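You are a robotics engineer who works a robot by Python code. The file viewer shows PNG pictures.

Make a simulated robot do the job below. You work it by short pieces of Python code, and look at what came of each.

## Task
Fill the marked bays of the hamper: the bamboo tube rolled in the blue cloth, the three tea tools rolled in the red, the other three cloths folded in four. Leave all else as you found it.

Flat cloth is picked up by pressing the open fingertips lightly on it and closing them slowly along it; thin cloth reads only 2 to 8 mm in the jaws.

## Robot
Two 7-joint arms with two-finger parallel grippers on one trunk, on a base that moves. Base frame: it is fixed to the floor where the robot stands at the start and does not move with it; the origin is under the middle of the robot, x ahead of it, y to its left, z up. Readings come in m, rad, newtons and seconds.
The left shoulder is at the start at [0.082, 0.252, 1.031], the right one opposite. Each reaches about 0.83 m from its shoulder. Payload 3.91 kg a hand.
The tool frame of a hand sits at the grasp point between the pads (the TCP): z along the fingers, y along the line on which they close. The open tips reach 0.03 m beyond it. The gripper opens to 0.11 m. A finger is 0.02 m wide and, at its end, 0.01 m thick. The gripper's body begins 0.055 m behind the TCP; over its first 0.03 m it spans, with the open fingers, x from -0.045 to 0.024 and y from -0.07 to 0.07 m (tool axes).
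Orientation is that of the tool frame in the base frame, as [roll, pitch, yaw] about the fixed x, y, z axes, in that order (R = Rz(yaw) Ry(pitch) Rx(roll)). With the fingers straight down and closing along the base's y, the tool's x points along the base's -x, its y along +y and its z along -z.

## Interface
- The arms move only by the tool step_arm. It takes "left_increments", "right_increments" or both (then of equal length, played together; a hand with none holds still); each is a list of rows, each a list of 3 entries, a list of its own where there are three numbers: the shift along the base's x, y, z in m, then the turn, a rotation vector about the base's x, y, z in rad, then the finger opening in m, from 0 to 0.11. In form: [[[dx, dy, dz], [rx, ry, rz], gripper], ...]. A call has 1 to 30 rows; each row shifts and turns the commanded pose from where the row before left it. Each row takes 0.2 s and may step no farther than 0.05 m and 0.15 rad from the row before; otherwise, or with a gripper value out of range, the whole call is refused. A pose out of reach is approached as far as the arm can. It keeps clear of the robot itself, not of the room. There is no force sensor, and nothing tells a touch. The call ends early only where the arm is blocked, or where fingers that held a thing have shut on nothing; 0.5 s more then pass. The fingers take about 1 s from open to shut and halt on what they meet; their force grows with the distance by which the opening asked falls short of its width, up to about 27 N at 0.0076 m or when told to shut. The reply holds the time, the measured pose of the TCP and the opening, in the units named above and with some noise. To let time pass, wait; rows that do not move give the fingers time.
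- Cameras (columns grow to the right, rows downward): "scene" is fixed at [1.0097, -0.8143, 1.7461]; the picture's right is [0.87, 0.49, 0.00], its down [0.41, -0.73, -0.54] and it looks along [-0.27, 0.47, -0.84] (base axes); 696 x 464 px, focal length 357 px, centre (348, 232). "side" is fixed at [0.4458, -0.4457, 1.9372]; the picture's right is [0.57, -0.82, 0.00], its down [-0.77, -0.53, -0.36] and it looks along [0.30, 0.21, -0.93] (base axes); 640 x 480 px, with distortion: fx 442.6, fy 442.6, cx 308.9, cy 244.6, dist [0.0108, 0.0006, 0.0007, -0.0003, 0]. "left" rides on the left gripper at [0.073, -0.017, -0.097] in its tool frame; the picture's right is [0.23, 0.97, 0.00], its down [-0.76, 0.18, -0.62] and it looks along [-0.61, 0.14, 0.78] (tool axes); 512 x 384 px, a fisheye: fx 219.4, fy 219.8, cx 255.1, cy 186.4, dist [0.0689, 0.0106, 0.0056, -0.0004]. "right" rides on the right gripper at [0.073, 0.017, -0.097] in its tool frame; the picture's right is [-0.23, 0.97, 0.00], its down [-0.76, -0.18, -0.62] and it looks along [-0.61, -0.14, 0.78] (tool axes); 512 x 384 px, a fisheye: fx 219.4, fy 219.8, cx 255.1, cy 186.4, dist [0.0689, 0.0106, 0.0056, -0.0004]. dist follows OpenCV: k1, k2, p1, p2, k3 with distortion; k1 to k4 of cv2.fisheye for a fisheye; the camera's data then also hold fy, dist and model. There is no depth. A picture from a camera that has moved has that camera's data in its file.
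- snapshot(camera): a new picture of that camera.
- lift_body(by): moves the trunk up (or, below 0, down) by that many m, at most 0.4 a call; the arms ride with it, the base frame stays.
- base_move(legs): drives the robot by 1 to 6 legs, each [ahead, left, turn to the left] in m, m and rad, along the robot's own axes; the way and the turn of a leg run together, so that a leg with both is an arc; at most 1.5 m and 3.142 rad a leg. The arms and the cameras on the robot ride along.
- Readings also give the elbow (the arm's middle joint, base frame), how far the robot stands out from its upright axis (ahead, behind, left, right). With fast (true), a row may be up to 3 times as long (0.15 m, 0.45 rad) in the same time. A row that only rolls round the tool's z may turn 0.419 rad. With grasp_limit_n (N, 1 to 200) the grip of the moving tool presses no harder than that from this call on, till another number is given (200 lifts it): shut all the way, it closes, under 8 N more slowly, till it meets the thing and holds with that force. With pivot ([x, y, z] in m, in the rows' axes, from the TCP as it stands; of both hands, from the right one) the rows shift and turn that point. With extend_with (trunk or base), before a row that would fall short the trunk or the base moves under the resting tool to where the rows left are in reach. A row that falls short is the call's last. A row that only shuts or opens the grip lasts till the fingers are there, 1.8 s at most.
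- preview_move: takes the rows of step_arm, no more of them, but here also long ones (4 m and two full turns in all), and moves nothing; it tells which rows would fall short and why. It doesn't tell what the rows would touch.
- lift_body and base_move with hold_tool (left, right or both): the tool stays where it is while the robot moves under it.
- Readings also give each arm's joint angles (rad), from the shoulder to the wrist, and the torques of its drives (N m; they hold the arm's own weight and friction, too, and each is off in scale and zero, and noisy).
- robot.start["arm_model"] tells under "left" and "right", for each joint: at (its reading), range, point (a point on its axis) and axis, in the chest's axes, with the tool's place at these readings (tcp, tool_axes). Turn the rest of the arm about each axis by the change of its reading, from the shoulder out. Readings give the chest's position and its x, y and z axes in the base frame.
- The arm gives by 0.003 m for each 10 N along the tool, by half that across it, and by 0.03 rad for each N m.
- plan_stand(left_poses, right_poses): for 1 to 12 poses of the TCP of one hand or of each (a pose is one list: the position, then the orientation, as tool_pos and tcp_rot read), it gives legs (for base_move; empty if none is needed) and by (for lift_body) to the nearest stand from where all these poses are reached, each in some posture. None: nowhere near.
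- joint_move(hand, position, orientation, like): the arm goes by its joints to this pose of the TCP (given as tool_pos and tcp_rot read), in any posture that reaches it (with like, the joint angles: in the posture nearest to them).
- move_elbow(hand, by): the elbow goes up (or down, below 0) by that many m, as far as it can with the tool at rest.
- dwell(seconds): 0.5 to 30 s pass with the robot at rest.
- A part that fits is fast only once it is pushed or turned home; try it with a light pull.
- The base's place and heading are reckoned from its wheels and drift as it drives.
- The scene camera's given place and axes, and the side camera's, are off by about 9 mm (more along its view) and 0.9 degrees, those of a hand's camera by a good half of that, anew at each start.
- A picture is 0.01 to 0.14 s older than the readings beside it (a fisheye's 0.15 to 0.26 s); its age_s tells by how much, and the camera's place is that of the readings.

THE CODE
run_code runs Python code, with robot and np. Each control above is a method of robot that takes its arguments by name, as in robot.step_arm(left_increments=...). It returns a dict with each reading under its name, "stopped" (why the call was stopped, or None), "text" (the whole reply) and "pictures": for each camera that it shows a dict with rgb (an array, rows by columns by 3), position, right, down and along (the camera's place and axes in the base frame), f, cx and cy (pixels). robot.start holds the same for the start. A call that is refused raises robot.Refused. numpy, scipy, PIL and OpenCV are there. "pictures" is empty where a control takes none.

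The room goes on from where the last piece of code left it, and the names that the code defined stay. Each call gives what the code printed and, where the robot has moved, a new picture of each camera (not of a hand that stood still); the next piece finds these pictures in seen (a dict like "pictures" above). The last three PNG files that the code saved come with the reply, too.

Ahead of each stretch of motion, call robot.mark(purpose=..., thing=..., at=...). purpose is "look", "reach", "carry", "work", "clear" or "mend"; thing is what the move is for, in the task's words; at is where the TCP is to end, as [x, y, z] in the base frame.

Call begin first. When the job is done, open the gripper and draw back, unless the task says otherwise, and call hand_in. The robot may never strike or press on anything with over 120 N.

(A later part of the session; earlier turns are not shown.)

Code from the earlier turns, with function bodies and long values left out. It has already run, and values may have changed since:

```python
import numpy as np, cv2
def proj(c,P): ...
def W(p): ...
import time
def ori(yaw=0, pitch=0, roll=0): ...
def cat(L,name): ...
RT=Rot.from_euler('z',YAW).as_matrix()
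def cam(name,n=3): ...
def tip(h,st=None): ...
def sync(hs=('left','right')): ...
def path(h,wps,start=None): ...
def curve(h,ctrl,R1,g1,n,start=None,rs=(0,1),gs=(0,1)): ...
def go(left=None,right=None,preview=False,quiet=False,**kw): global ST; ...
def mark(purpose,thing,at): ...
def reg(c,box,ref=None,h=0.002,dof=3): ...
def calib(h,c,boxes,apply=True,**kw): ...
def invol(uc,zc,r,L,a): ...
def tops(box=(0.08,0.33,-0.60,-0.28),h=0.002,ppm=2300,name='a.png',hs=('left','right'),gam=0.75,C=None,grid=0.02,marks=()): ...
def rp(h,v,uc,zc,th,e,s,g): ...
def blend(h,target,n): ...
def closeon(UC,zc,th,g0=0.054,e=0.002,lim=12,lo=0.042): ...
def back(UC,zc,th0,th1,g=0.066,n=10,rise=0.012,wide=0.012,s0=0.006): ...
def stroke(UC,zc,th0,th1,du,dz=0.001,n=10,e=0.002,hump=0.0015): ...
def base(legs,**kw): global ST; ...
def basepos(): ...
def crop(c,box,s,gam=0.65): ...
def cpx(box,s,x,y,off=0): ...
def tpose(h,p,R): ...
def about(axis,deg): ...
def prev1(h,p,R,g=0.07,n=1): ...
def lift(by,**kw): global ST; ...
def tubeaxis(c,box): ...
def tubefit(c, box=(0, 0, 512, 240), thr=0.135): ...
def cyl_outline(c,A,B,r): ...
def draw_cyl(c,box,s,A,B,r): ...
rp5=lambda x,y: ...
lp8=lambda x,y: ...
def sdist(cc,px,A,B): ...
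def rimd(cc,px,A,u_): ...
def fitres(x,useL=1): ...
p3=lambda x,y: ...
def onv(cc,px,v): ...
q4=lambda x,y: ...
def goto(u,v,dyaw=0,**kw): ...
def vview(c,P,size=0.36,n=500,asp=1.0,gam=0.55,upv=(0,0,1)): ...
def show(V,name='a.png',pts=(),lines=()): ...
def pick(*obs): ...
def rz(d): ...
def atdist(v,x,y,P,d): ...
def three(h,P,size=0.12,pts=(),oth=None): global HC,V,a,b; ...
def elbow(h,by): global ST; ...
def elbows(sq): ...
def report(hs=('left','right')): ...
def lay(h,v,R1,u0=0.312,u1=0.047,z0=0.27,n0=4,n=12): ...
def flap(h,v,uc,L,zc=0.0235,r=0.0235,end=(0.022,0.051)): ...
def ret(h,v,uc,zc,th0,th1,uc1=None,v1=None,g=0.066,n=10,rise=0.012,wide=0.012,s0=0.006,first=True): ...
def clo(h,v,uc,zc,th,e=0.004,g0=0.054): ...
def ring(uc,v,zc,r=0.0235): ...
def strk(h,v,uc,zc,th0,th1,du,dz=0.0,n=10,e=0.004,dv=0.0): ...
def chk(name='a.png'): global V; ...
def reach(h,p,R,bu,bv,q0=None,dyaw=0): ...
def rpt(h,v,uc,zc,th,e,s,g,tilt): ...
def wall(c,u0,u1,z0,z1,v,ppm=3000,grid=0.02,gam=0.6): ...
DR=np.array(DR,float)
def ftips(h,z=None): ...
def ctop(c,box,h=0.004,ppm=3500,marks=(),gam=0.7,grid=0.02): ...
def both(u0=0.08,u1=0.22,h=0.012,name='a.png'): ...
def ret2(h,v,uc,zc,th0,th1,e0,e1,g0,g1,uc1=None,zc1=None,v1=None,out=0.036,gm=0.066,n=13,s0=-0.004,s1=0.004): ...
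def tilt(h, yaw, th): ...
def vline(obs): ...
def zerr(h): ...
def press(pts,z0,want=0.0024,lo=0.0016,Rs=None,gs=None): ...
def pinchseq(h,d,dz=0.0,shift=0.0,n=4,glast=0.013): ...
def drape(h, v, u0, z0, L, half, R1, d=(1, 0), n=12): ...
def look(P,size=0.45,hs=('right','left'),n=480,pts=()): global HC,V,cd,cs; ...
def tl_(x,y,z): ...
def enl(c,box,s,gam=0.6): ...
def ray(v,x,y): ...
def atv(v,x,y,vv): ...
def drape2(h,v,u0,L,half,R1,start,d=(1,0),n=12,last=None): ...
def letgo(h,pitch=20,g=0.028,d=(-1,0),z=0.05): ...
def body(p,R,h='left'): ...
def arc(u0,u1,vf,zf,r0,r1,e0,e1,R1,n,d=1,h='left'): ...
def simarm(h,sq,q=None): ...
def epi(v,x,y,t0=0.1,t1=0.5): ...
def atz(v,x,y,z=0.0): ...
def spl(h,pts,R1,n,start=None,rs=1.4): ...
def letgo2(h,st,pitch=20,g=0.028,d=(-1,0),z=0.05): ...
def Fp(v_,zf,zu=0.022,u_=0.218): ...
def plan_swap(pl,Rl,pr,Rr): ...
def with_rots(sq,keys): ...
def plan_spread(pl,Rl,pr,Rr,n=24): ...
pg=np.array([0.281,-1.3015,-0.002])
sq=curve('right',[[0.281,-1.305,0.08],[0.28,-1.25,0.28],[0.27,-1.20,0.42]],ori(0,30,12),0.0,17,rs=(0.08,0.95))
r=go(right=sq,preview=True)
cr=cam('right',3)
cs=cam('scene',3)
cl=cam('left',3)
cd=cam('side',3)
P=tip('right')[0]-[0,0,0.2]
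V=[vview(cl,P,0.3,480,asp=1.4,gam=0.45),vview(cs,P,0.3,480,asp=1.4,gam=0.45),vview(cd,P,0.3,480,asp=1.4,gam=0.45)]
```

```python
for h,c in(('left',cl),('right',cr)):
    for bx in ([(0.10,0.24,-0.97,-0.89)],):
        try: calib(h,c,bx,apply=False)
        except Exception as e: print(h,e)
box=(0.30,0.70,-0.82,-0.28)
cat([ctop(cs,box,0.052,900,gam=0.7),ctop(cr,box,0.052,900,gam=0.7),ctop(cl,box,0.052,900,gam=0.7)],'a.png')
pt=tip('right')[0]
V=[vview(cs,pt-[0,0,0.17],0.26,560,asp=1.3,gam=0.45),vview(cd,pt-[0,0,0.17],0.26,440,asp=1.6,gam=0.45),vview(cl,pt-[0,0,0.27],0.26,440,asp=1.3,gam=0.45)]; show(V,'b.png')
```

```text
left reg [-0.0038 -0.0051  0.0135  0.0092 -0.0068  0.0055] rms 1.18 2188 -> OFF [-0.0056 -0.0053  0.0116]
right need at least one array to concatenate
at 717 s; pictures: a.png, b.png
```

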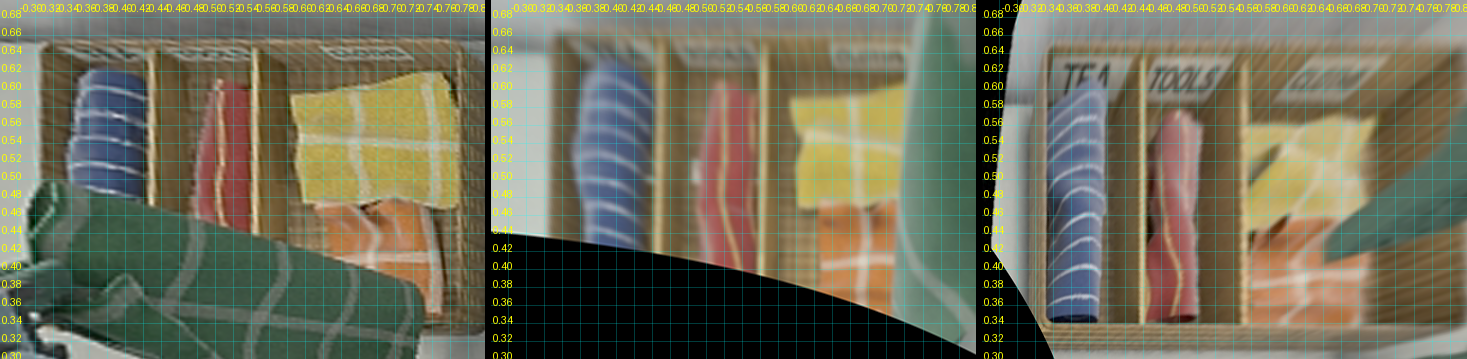

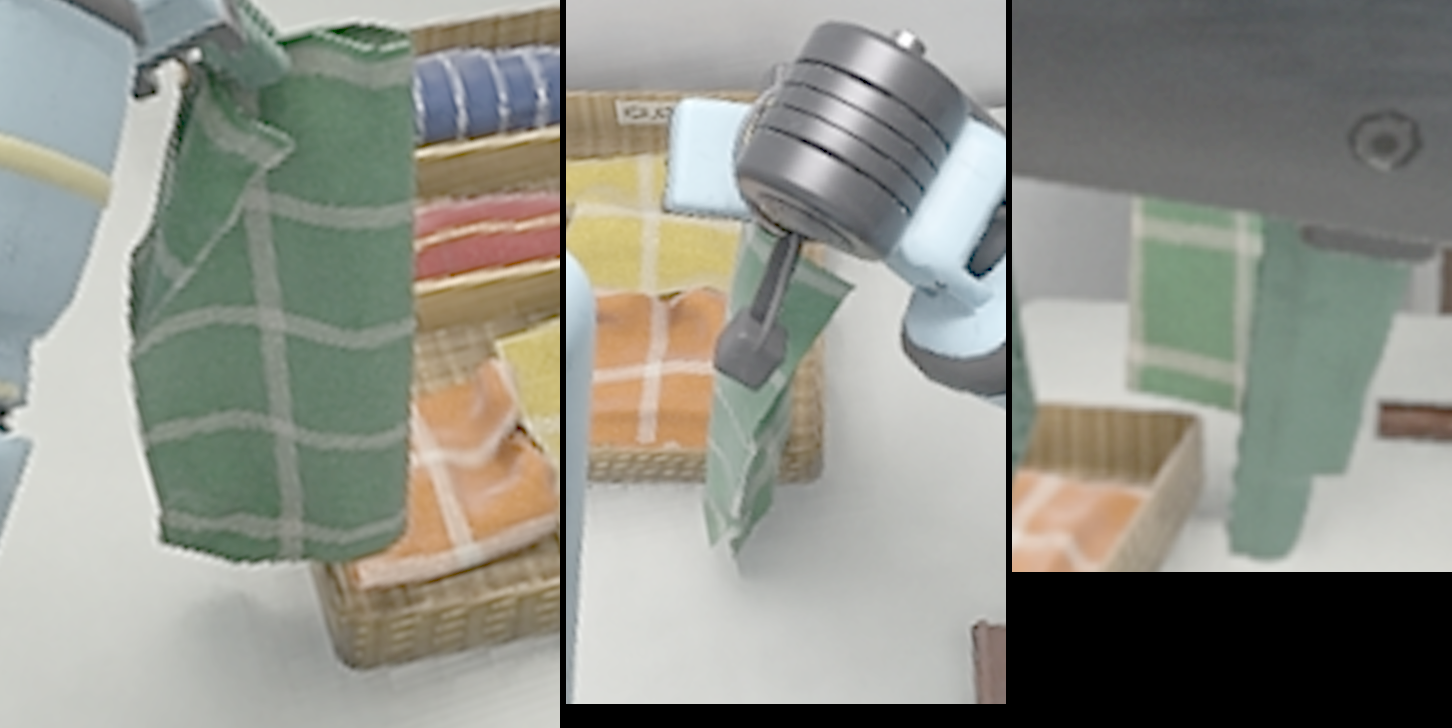

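```python
DR[:2]+=(RT@np.array([0.0,0.012,0]))[:2]; sync(); cl=cam('left',3); pt=tip('right')[0]; print(pt)
V[2]=vview(cl,pt-[0,0.012,0.27],0.26,440,asp=1.3,gam=0.45); show(V,'b.png')
Dn=pick((V[0],161,543),(V[1],738,556)); Ff=pick((V[0],404,538),(V[2],1128,390)); En=pick((V[0],294,147),(V[1],853,289))
print('rel',(Dn-pt).round(3),(Ff-pt).round(3),(En-pt).round(3))
print(atv(V[0],408,35,pt[1]).round(3)-pt)
```

```text
[ 0.30592206 -0.7571289   0.42266758]
[ 0.2475 -0.738   0.0821] [0.0002 0.0002]
[ 0.3729 -0.767   0.0852] [0.0023 0.0023]
[ 0.2872 -0.7971  0.3977] [0.0242 0.0242]
rel [-0.058  0.019 -0.341] [ 0.067 -0.01  -0.337] [-0.019 -0.04  -0.025]
[0.05607794 0.0001289  0.00633242]
at 717 s; pictures: b.png
```

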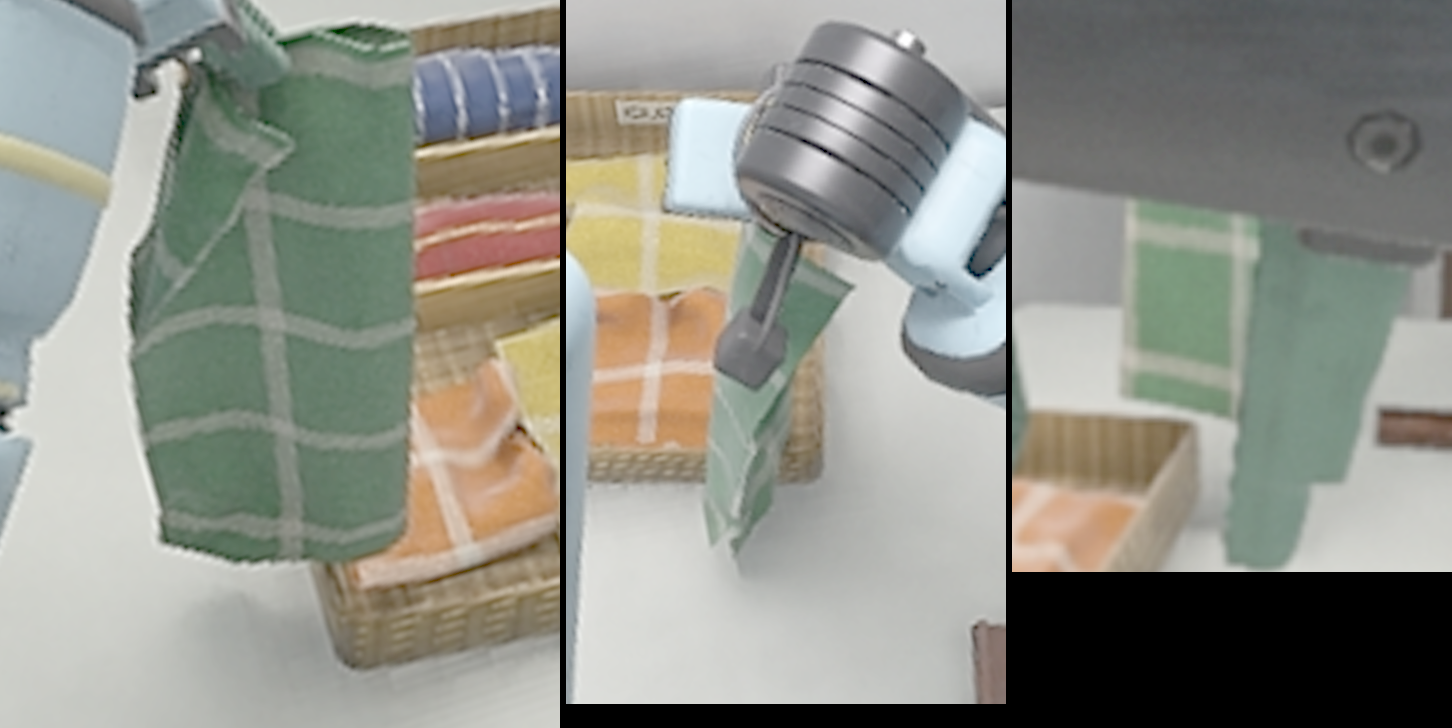

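```python
cs=cam('scene',6); cd=cam('side',6); cl=cam('left',4)
P=[0.50,-0.67,0.02]
V=[vview(cs,P,0.30,700,gam=0.6),vview(cd,P,0.30,700,gam=0.6)]; show(V,'a.png')
VL=[vview(cl,P,0.34,1000,asp=0.5,gam=0.6)]; show(VL,'b.png')
```

```text
at 717 s; pictures: a.png, b.png
```

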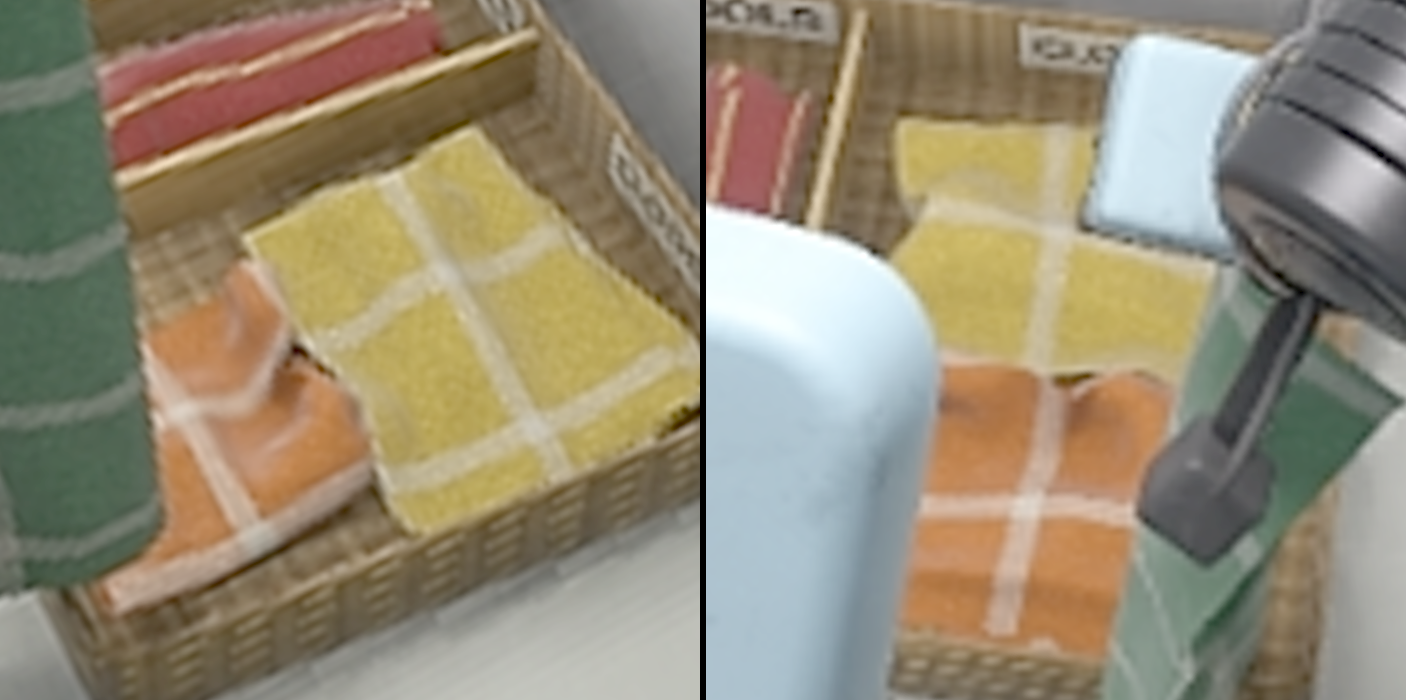

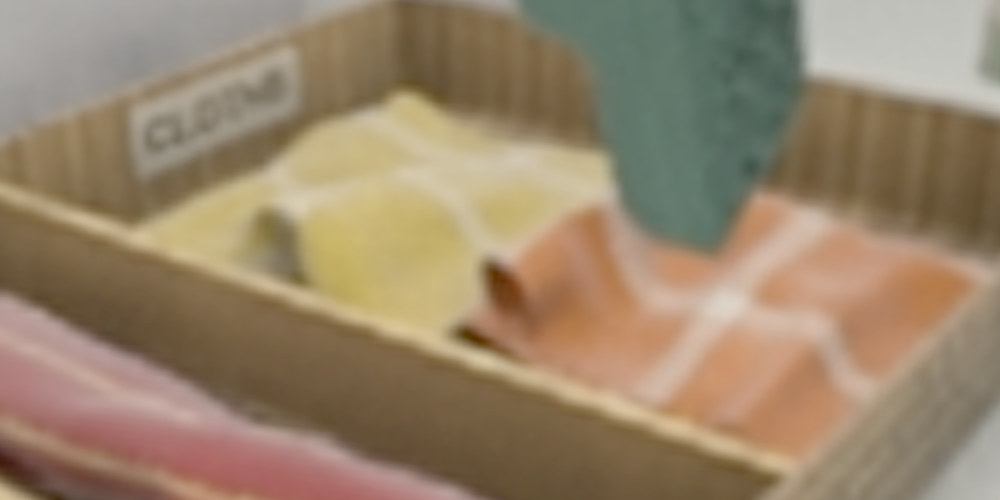

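```python
for nm,a,b in [('y cross',(450,277),(1055,232)),('y kink',(388,182),(928,205)),('y farleft',(472,124),(897,122)),('y stripe far',(565,232),(1060,125)),('y stripe near',(318,347),(1038,368)),
               ('o cross',(178,413),(1028,506)),('o stripe far',(285,330),(1048,378)),('o hump2',(325,375),(1130,375))]:
    print(nm,end=' '); pick((V[0],*a),(V[1],*b))
```

```text
y cross [ 0.5521 -0.6621  0.0324] [0.0002 0.0002]
y kink [ 0.5504 -0.607   0.0414] [0.0012 0.0012]
y farleft [ 0.604  -0.583   0.0284] [0.0007 0.0007]
y stripe far [ 0.6134 -0.6554  0.0255] [0.0007 0.0007]
y stripe near [ 0.488  -0.6643  0.0223] [0.0003 0.0003]
o cross [ 0.4201 -0.6705  0.0226] [0.0007 0.0007]
o stripe far [ 0.4687 -0.6712  0.0497] [0.0013 0.0013]
o hump2 [ 0.4709 -0.705   0.0567] [0.0014 0.0014]
at 717 s; pictures: none, as the robot has not moved
```

```python
pa=np.array([0.553,-0.757,0.378]); Ra=ori(8,30,10)
sq=curve('right',[[0.42,-0.752,0.43],[0.553,-0.755,0.43],pa],Ra,0.0,16)
q,e,lo,el=simarm('right',sq); print(q.round(2),round(e,4),round(lo,2),el.round(2))
v0=-0.762; zs=0.022
prof=[(0.035,0.333),(0.08,0.310),(0.125,0.272),(0.16,0.228),(0.178,0.188),(0.174,0.168)]
s2=spl('right',[[0.553,v0+a,zs+z] for a,z in prof],ori(0,30,0),14,start=sq[-1])
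s3=spl('right',[[0.545,v0+0.145,zs+0.155],[0.53,v0+0.10,zs+0.135],[0.515,v0+0.058,zs+0.105],[0.51,v0+0.035,zs+0.07]],ori(0,28,36),12,start=s2[-1])
s4=path('right',[([0.556,v0+0.02,0.05],ori(0,26,25),0.0,5)],start=s3[-1])
for s in(s2,s2+s3,s2+s3+s4):
    q,e,lo,el=simarm('right',sq+s); print(q.round(2),round(e,4),round(lo,2),el.round(2))
r=go(right=sq+s2,preview=True)
if 'every row' in r['text']:
    mark('carry','green cloth',pa); go(right=sq)
    time.sleep(2.4)
    cr=cam('right',3); cs=cam('scene',3); cl=cam('left',3); cd=cam('side',3)
    P=[0.555,-0.75,0.07]
    V=[vview(cs,P,0.24,480,asp=1.1,gam=0.5),vview(cd,P,0.24,480,asp=1.1,gam=0.5),vview(cl,P,0.24,480,asp=1.1,gam=0.5)]; show(V,'a.png')
```

```text
[ 1.77  0.37 -1.01  0.93  1.11 -1.45  0.36] 0.0001 0.43 [ 0.17 -0.88  0.45]
[ 1.57 -0.04 -1.23  0.67  0.83 -1.2   0.71] 0.0002 0.38 [ 0.17 -0.74  0.38]
[ 1.14  0.48 -0.88  1.04  1.34 -0.88  0.37] 0.0002 0.27 [ 0.1  -0.92  0.27]
[ 1.35  0.18 -0.91  0.36  1.35 -0.87 -0.01] 0.0002 0.27 [ 0.15 -0.82  0.31]
right rows 30 max step 0.024 0.016
every row is in reach
clock 720.7 wall 10
right tip [ 0.5531 -0.7568  0.3774] err [ 0.1  0.2 -0.6] rot [ 0.2 -0.  -0.3] open 0.0022 q [ 1.76  0.37 -1.01  0.93  1.11 -1.44  0.37] tau [21.95, -0.6, 5.92, 2.89, -0.08, 0.5] elbow [ 0.16 -0.88  0.45]
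at 721 s; pictures: scene, right, side, a.png
```

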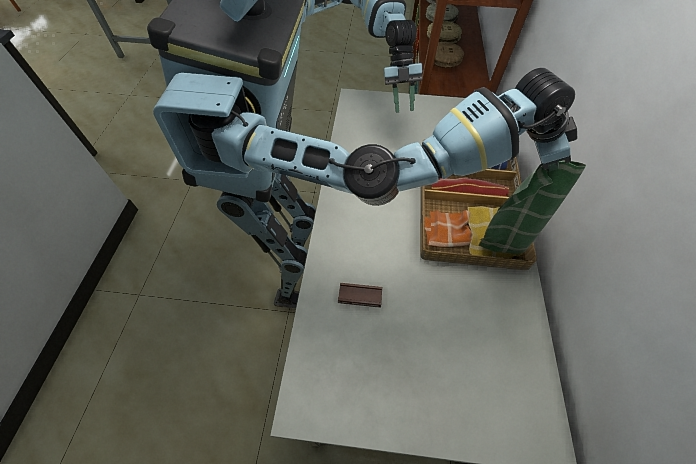

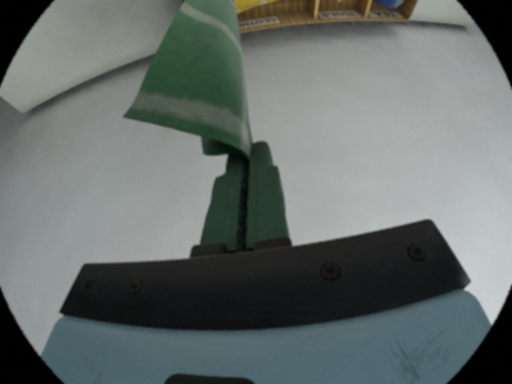

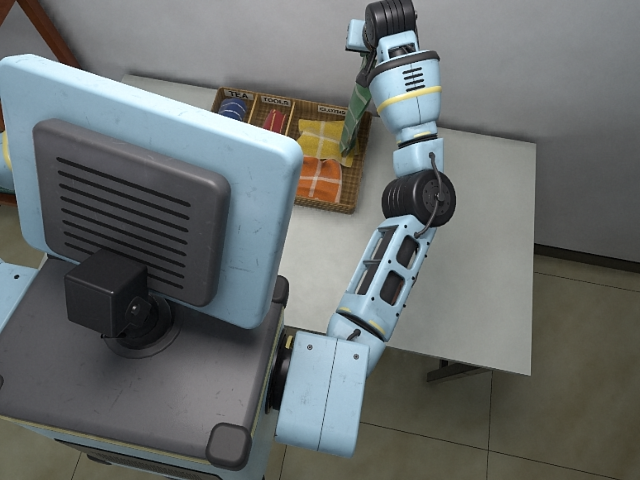

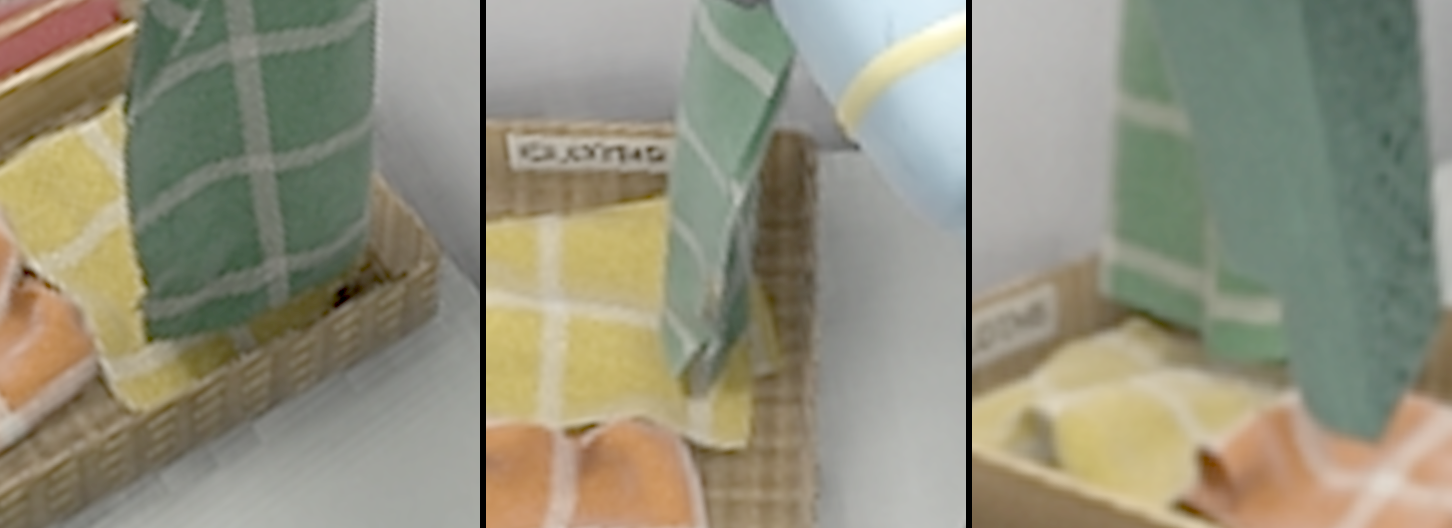

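```python
Dn=pick((V[0],146,342),(V[1],698,399)); Ff=pick((V[0],361,257),(V[2],1101,298))
print(atz(V[0],282,306,Dn[2]).round(3), atz(V[2],1208,352,Dn[2]).round(3), atz(V[1],668,372,Dn[2]).round(3), atz(V[1],682,380,Dn[2]).round(3))
```

```text
[ 0.5054 -0.7371  0.0238] [0.0015 0.0015]
[ 0.6291 -0.7547  0.0337] [0.0026 0.0026]
[ 0.578 -0.755  0.024] [ 0.554 -0.746  0.024] [ 0.519 -0.722  0.024] [ 0.515 -0.729  0.024]
at 721 s; pictures: none, as the robot has not moved
```

```python
u_=0.546
s1=path('right',[([0.55,-0.765,0.388],None,0.0,1),([u_,-0.777,0.387],None,0.0,2),([u_,-0.777,0.380],None,0.0,2)])
s2=spl('right',[[u_,v,z] for v,z in[(-0.762,0.371),(-0.727,0.359),(-0.682,0.335),(-0.637,0.297),(-0.604,0.252),(-0.588,0.214),(-0.592,0.194)]],ori(2,30,0),16,start=s1[-1])
r=go(right=s1+s2,preview=True)
if 'every row' in r['text']:
    mark('work','green cloth',s2[-1][0]); go(right=s1+s2)
    time.sleep(1)
    cr=cam('right',3); cs=cam('scene',3); cl=cam('left',3); cd=cam('side',3)
    P=[0.555,-0.67,0.08]
    V=[vview(cs,P,0.28,480,asp=1.1,gam=0.5),vview(cd,P,0.28,480,asp=1.1,gam=0.5),vview(cl,P,0.28,480,asp=1.1,gam=0.5)]; show(V,'a.png')
    cat([ctop(cs,(0.42,0.68,-0.82,-0.54),0.03,1700,gam=0.6),ctop(cd,(0.42,0.68,-0.82,-0.54),0.03,1700,gam=0.6),ctop(cr,(0.42,0.68,-0.82,-0.54),0.03,1700,gam=0.6)],'b.png')
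```

```text
right rows 21 max step 0.022 0.013
every row is in reach
clock 726.0 wall 19
right tip [ 0.5462 -0.5925  0.1943] err [ 0.2 -0.5  0.3] rot [ 0.1 -0.2  0. ] open 0.0022 q [ 1.56  0.   -1.21  0.77  0.8  -1.24  0.71] tau [21.19, -0.93, 5.42, 3.1, -0.2, 0.4] elbow [ 0.17 -0.76  0.37]
at 727 s; pictures: scene, right, side, a.png, b.png
```

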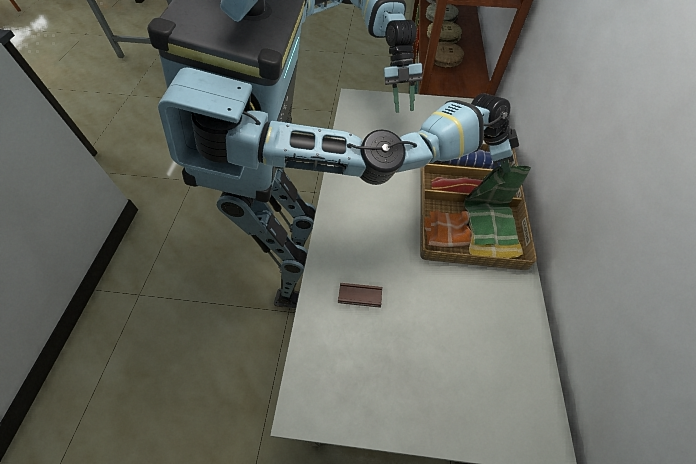

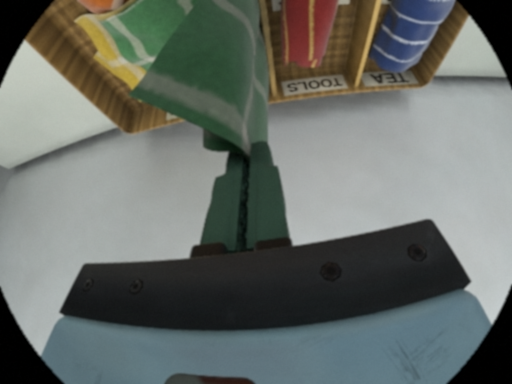

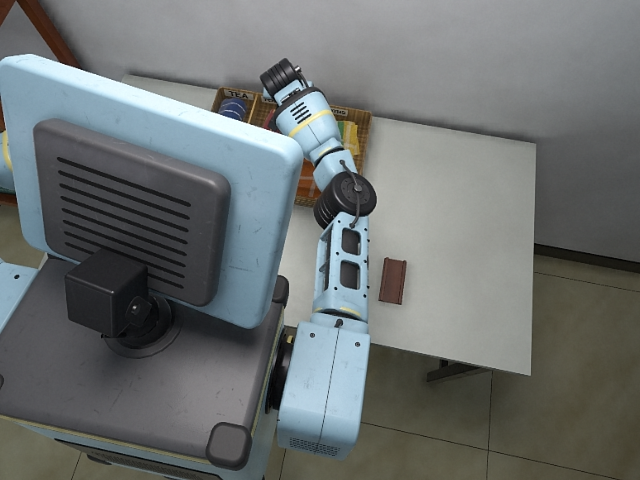

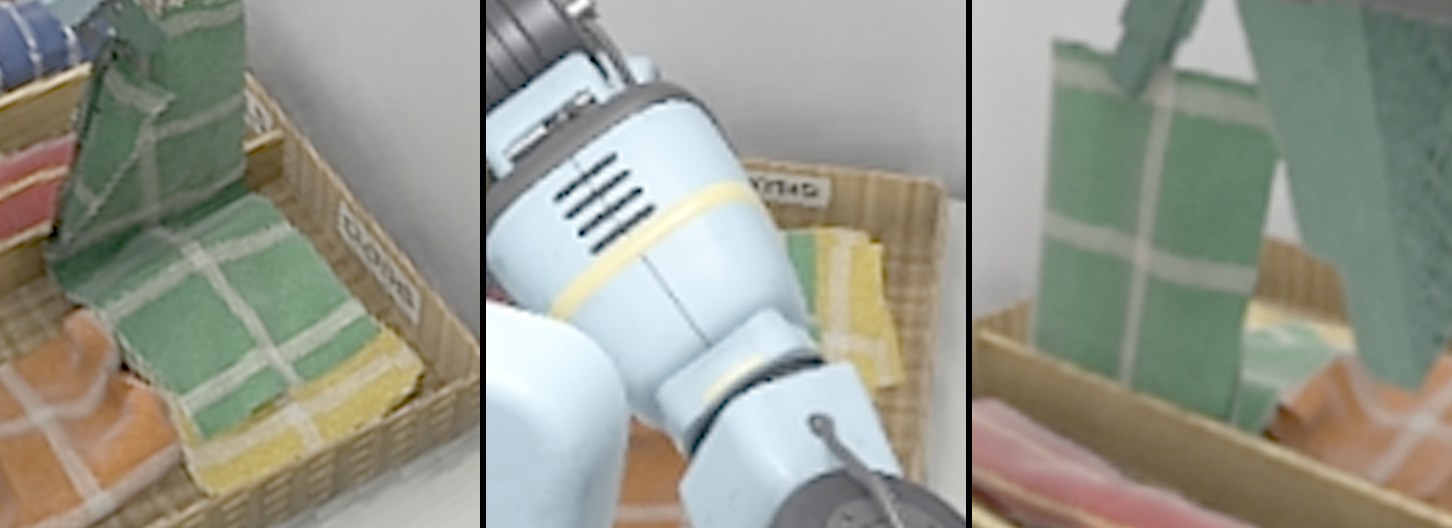

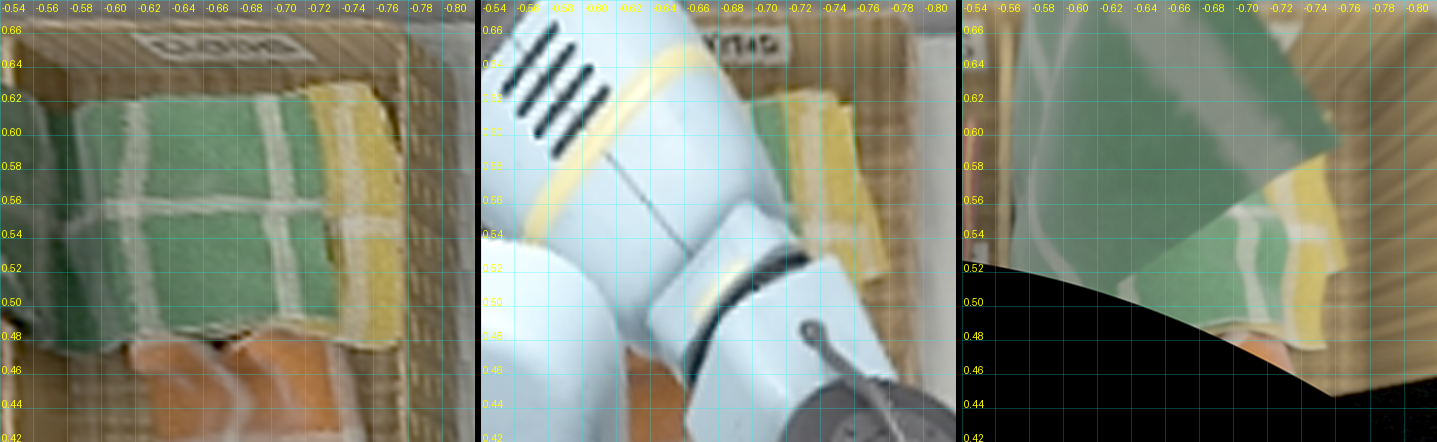

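```python
cs=cam('scene',8); cr=cam('right',4); pt=tip('right')[0]
V=[vview(cs,pt-[0.02,0,0.05],0.17,600,asp=1.1,gam=0.42),vview(cr,pt-[0.03,0.02,0.03],0.22,600,asp=1.1,gam=0.45)]; show(V,'a.png',pts=[pt])
```

```text
at 727 s; pictures: a.png
```

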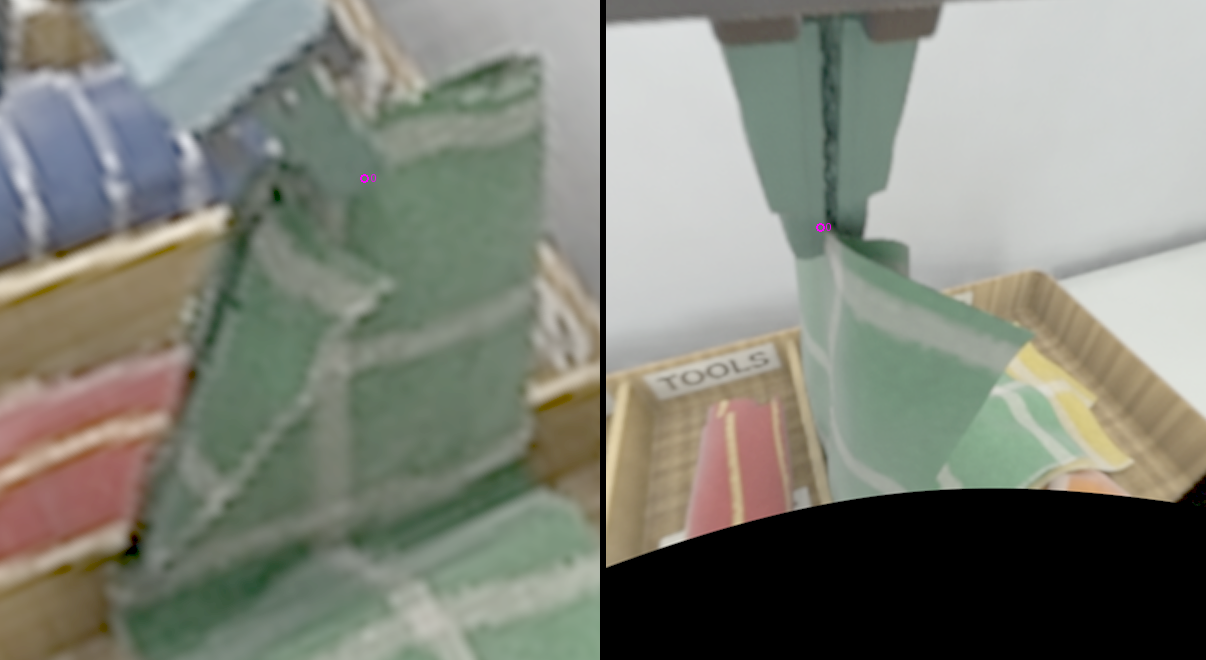

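```python
X=pick((V[0],390,285),(V[1],1031,342)); print((X-pt).round(3))
L_=[epi(V[1],1031,342,0.06,0.16)]
show(V,'a.png',lines=L_+[epi(V[0],390,285,1.0,1.16)],pts=[X])
for t in (0.07,0.08,0.09,0.10,0.11,0.12,0.13):
    o,d=ray(V[1],1031,342); Y=o+d*t; print(t,(Y-pt).round(3),np.linalg.norm(Y-pt).round(3),proj(V[0],W(Y))[0].round())
```

```text
[ 0.5093 -0.6417  0.1865] [0.0255 0.0255]
[-0.037 -0.049 -0.008]
0.07 [-0.087 -0.021  0.02 ] 0.092 [102. 265.]
0.08 [-0.082 -0.026  0.013] 0.087 [128. 292.]
0.09 [-0.077 -0.032  0.006] 0.084 [154. 318.]
0.1 [-0.073 -0.037 -0.001] 0.081 [179. 344.]
0.11 [-0.068 -0.042 -0.008] 0.08 [205. 370.]
0.12 [-0.063 -0.048 -0.015] 0.08 [230. 395.]
0.13 [-0.058 -0.053 -0.022] 0.081 [255. 421.]
at 727 s; pictures: a.png
```

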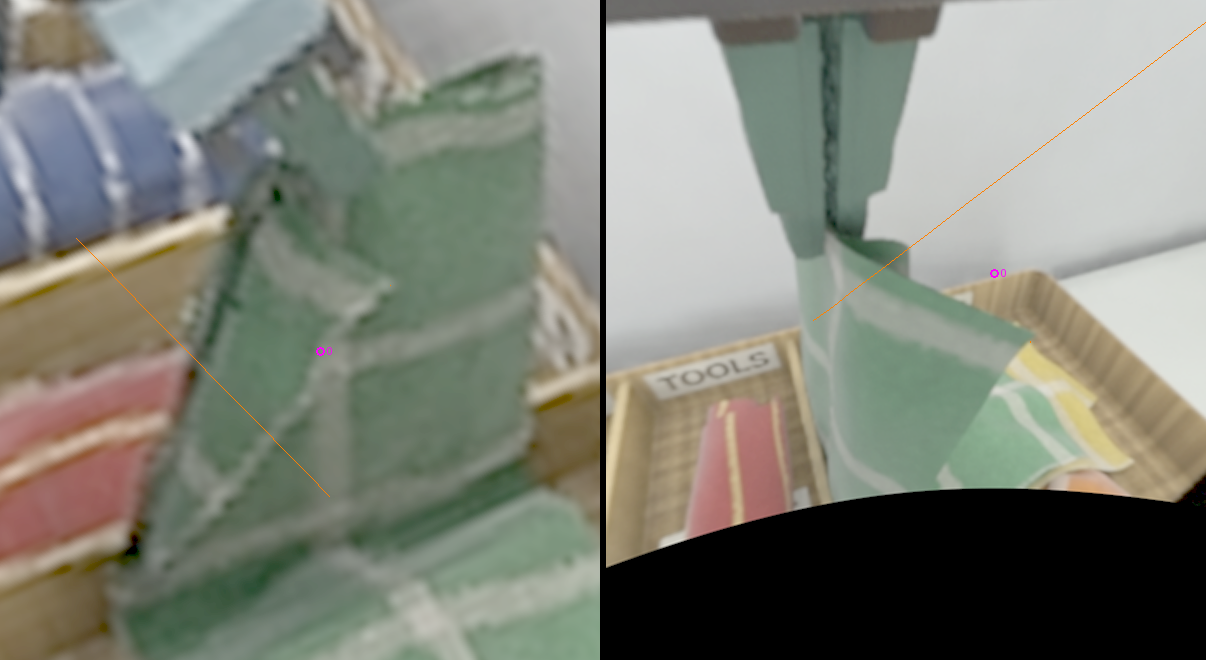

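```python
s3=spl('right',[[0.541,-0.622,0.181],[0.53,-0.658,0.161],[0.52,-0.69,0.135]],ori(0,28,42),9,rs=1.1)
print(simarm('right',s3))
r=go(right=s3,preview=True)
if 'every row' in r['text']:
    mark('work','green cloth',s3[-1][0]); go(right=s3)
    time.sleep(1.5)
    cr=cam('right',3); cs=cam('scene',4); cl=cam('left',3); cd=cam('side',3)
    P=[0.52,-0.66,0.08]
    V=[vview(cs,P,0.24,480,asp=1.1,gam=0.45),vview(cr,P,0.24,480,asp=1.1,gam=0.45),vview(cd,P,0.24,480,asp=1.1,gam=0.5)]; show(V,'a.png')
```

```text
(array([ 1.17141496,  0.41943315, -0.81402842,  1.04796049,  1.35125954,
       -0.91815488,  0.4114317 ]), np.float64(2.3740956492743018e-05), np.float64(0.27385344141987034), array([ 0.11146142, -0.9027037 ,  0.27385344]))
right rows 9 max step 0.019 0.092
every row is in reach
clock 728.9 wall 10
right tip [ 0.5197 -0.6902  0.1352] err [-0.3 -0.2  0.2] rot [ 0.  -0.   0.1] open 0.0022 q [ 1.18  0.43 -0.83  1.05  1.36 -0.91  0.41] tau [19.28, 1.88, 5.98, 4.97, 0.39, 0.59] elbow [ 0.11 -0.9   0.27]
at 729 s; pictures: scene, right, side, a.png
```

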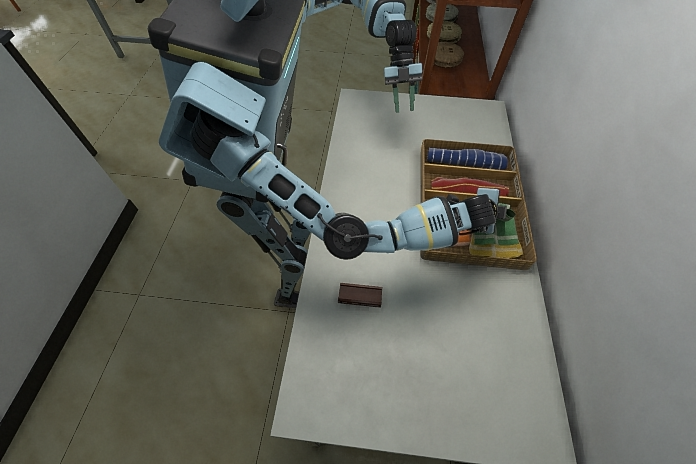

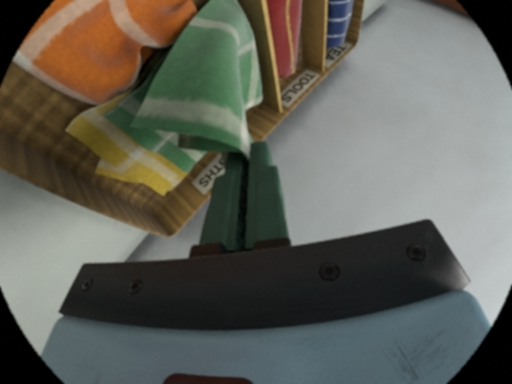

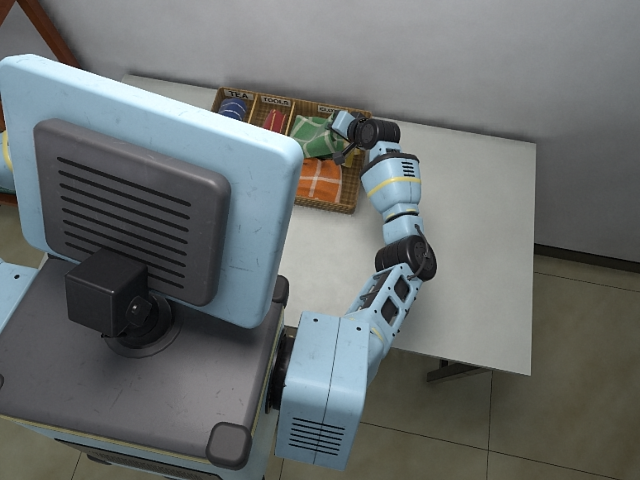

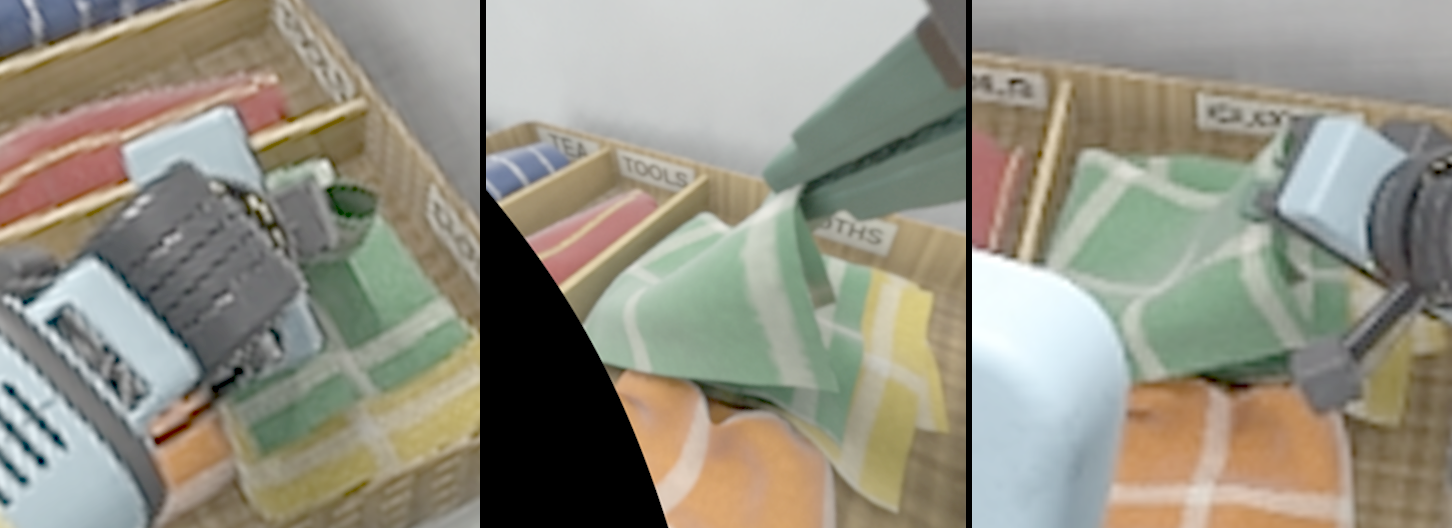

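```python
cr=cam('right',6); cs=cam('scene',6); cl=cam('left',6); cd=cam('side',6)
P=[0.50,-0.69,0.095]
V=[vview(cr,P,0.15,480,asp=1.1,gam=0.4),vview(cd,P,0.15,480,asp=1.1,gam=0.4),vview(cl,P,0.2,480,asp=1.1,gam=0.45)]; show(V,'a.png')
```

```text
at 729 s; pictures: a.png
```

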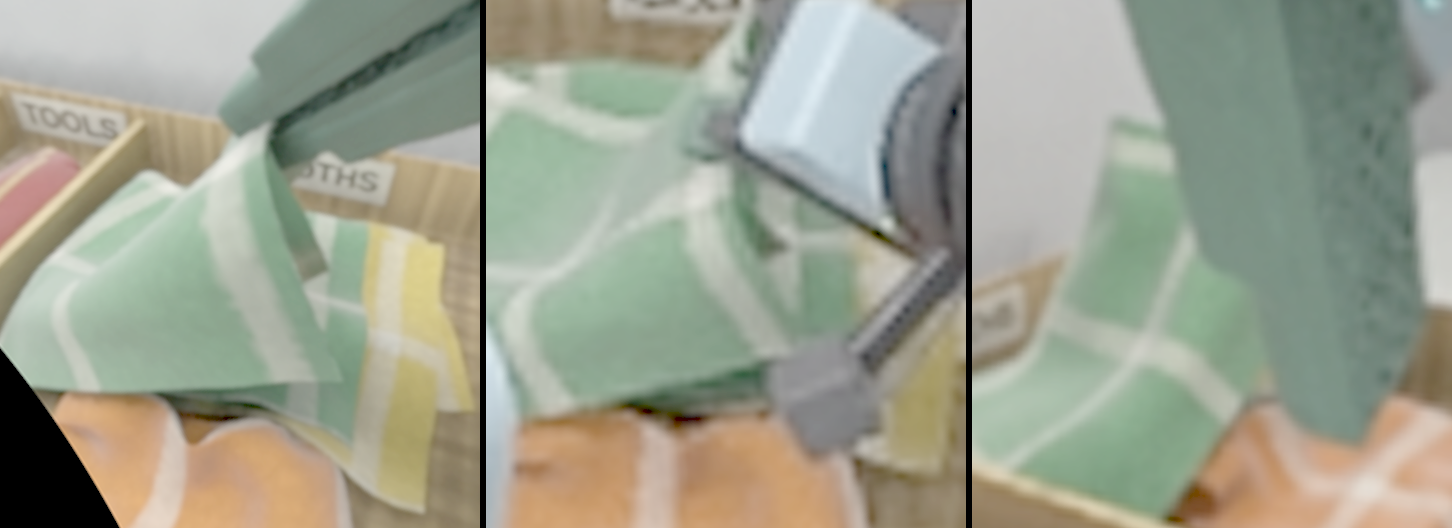

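```python
pt=tip('right')[0]
Ac=pick((V[0],328,272),(V[1],783,252)); print((Ac-pt).round(3))
Ec=pick((V[0],342,381),(V[1],803,362)); print((Ec-pt).round(3))
X=pick((V[0],88,388),(V[1],562,405)); print((X-pt).round(3))
```

```text
[ 0.5088 -0.7119  0.0917] [0.0047 0.0047]
[-0.011 -0.022 -0.044]
[ 0.3871 -0.7246  0.2222] [0.0013 0.0013]
[-0.133 -0.034  0.087]
[ 0.4695 -0.6418  0.0462] [0.0026 0.0026]
[-0.05   0.048 -0.089]
at 729 s; pictures: none, as the robot has not moved
```

```python
def lowover(p,R):
    b=body(p,R,'right'); return b[np.argmin(b[:,2])].round(3)
for p_,R_ in [([0.502,-0.692,0.07],ori(0,26,40)),([0.502,-0.692,0.07],ori(0,26,36)),([0.535,-0.705,0.068],ori(0,26,36)),([0.556,-0.718,0.048],ori(0,26,28))]:
    print(lowover(p_,R_))
s4=spl('right',[[0.505,-0.692,0.105],[0.499,-0.692,0.082],[0.501,-0.692,0.071]],ori(0,26,38),6)
print(simarm('right',s4))
r=go(right=s4,preview=True)
if 'every row' in r['text']:
    go(right=s4); time.sleep(1)
    cr=cam('right',4); cs=cam('scene',4); cd=cam('side',4)
    P=[0.49,-0.70,0.05]
    V=[vview(cr,P,0.16,560,gam=0.4),vview(cd,P,0.18,480,asp=1.1,gam=0.4),vview(cs,P,0.22,400,asp=1.3,gam=0.45)]; show(V,'a.png')
```

```text
[ 0.443 -0.788  0.075]
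[ 0.443 -0.787  0.082]
[ 0.476 -0.8    0.08 ]
[ 0.497 -0.811  0.073]
(array([ 1.11268543,  0.40915612, -0.86784784,  1.00890883,  1.32981421,
       -0.86950113,  0.3576344 ]), np.float64(0.00018498178615472248), np.float64(0.2561505551624108), array([ 0.10179254, -0.89837328,  0.25615056]))
right rows 6 max step 0.014 0.018
every row is in reach
clock 731.0 wall 10
right tip [ 0.5008 -0.692   0.0713] err [-0.2 -0.   0.3] rot [ 0.1 -0.2 -0.2] open 0.0022 q [ 1.12  0.42 -0.89  1.01  1.34 -0.86  0.37] tau [19.39, 2.35, 5.7, 5.27, 0.3, 0.46] elbow [ 0.1  -0.9   0.26]
at 731 s; pictures: scene, right, side, a.png
```

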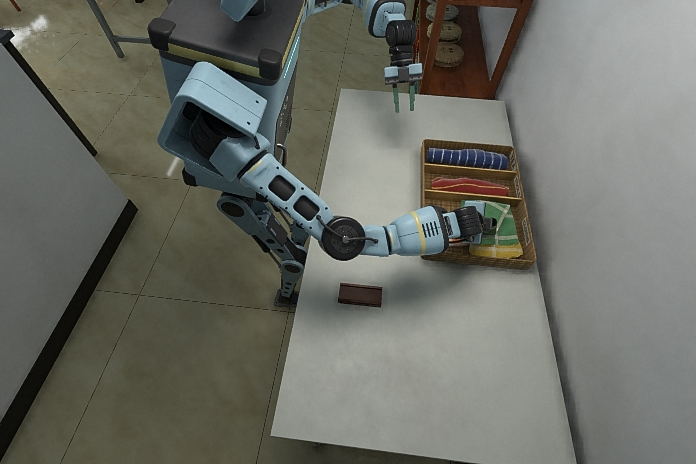

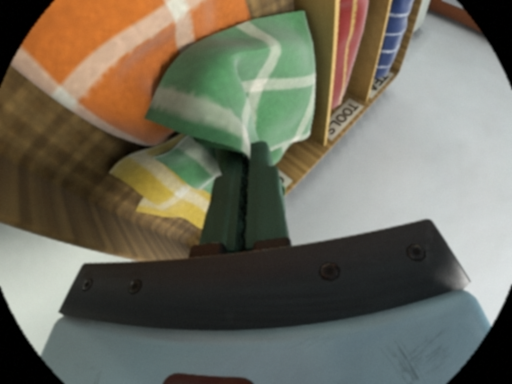

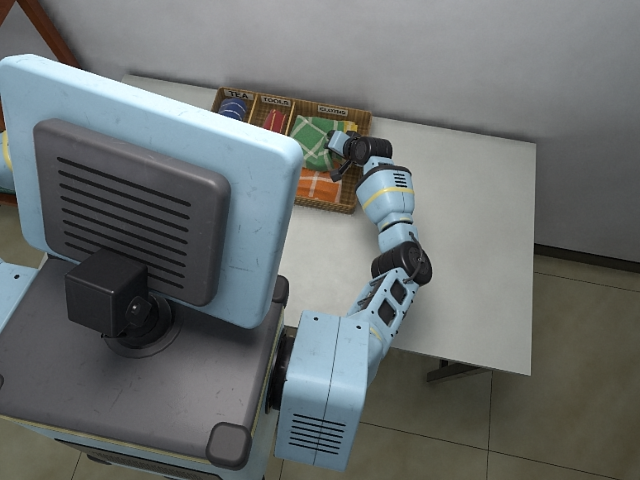

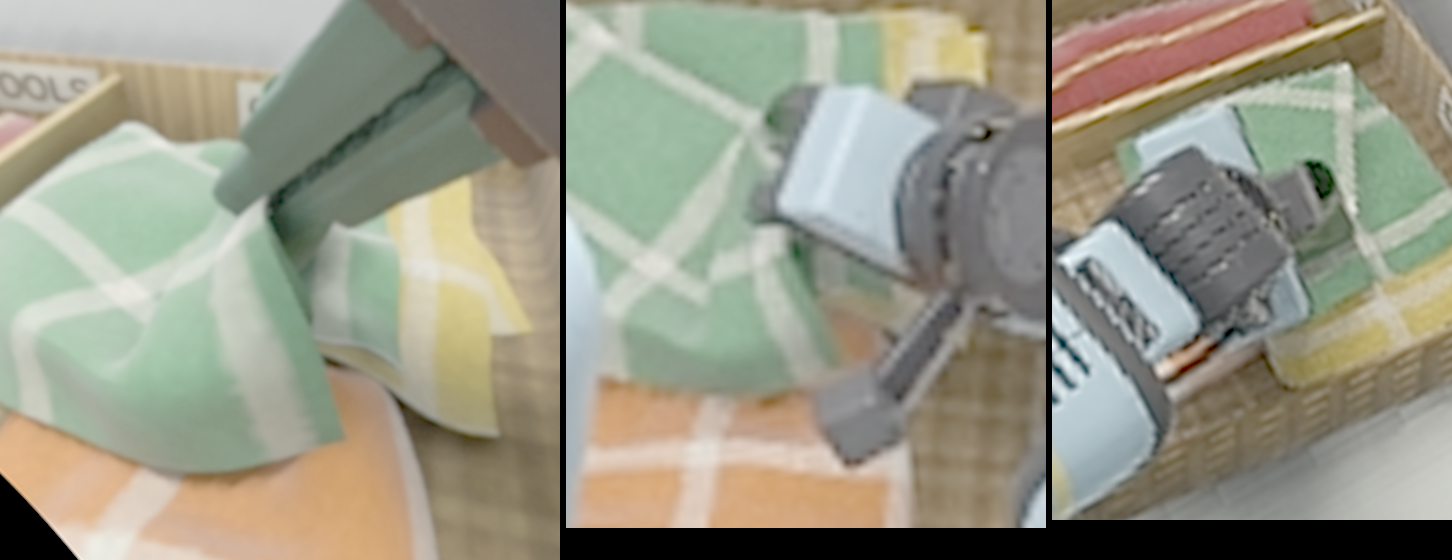

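```python
s5=spl('right',[[0.52,-0.697,0.068],[0.54,-0.704,0.066],[0.556,-0.71,0.063]],ori(0,26,36),7)
print(simarm('right',s5),lowover(*s5[-1][:2]))
r=go(right=s5,preview=True)
if 'every row' in r['text']:
    go(right=s5); time.sleep(1)
    cr=cam('right',4); cs=cam('scene',4); cd=cam('side',4)
    P=[0.525,-0.705,0.045]
    V=[vview(cr,P,0.16,560,gam=0.4),vview(cd,P,0.18,480,asp=1.1,gam=0.4),vview(cs,P,0.22,400,asp=1.3,gam=0.45)]; show(V,'a.png')
```

```text
(array([ 1.36578808,  0.12154178, -0.79076076,  0.22812167,  1.50849494,
       -0.88443336, -0.16450979]), np.float64(0.00019294686186506626), np.float64(0.2612639826643517), array([ 0.15694741, -0.80626812,  0.32052328])) [ 0.497 -0.805  0.075]
right rows 7 max step 0.010 0.007
every row is in reach
clock 732.8 wall 9
right tip [ 0.5553 -0.71    0.0627] err [-0.7 -0.  -0.3] rot [ 0.1  0.1 -0.1] open 0.0022 q [ 1.35  0.13 -0.78  0.26  1.49 -0.89 -0.14] tau [21.61, 0.69, 2.48, 5.6, 0.59, 0.19] elbow [ 0.16 -0.81  0.32]
at 733 s; pictures: scene, right, side, a.png
```

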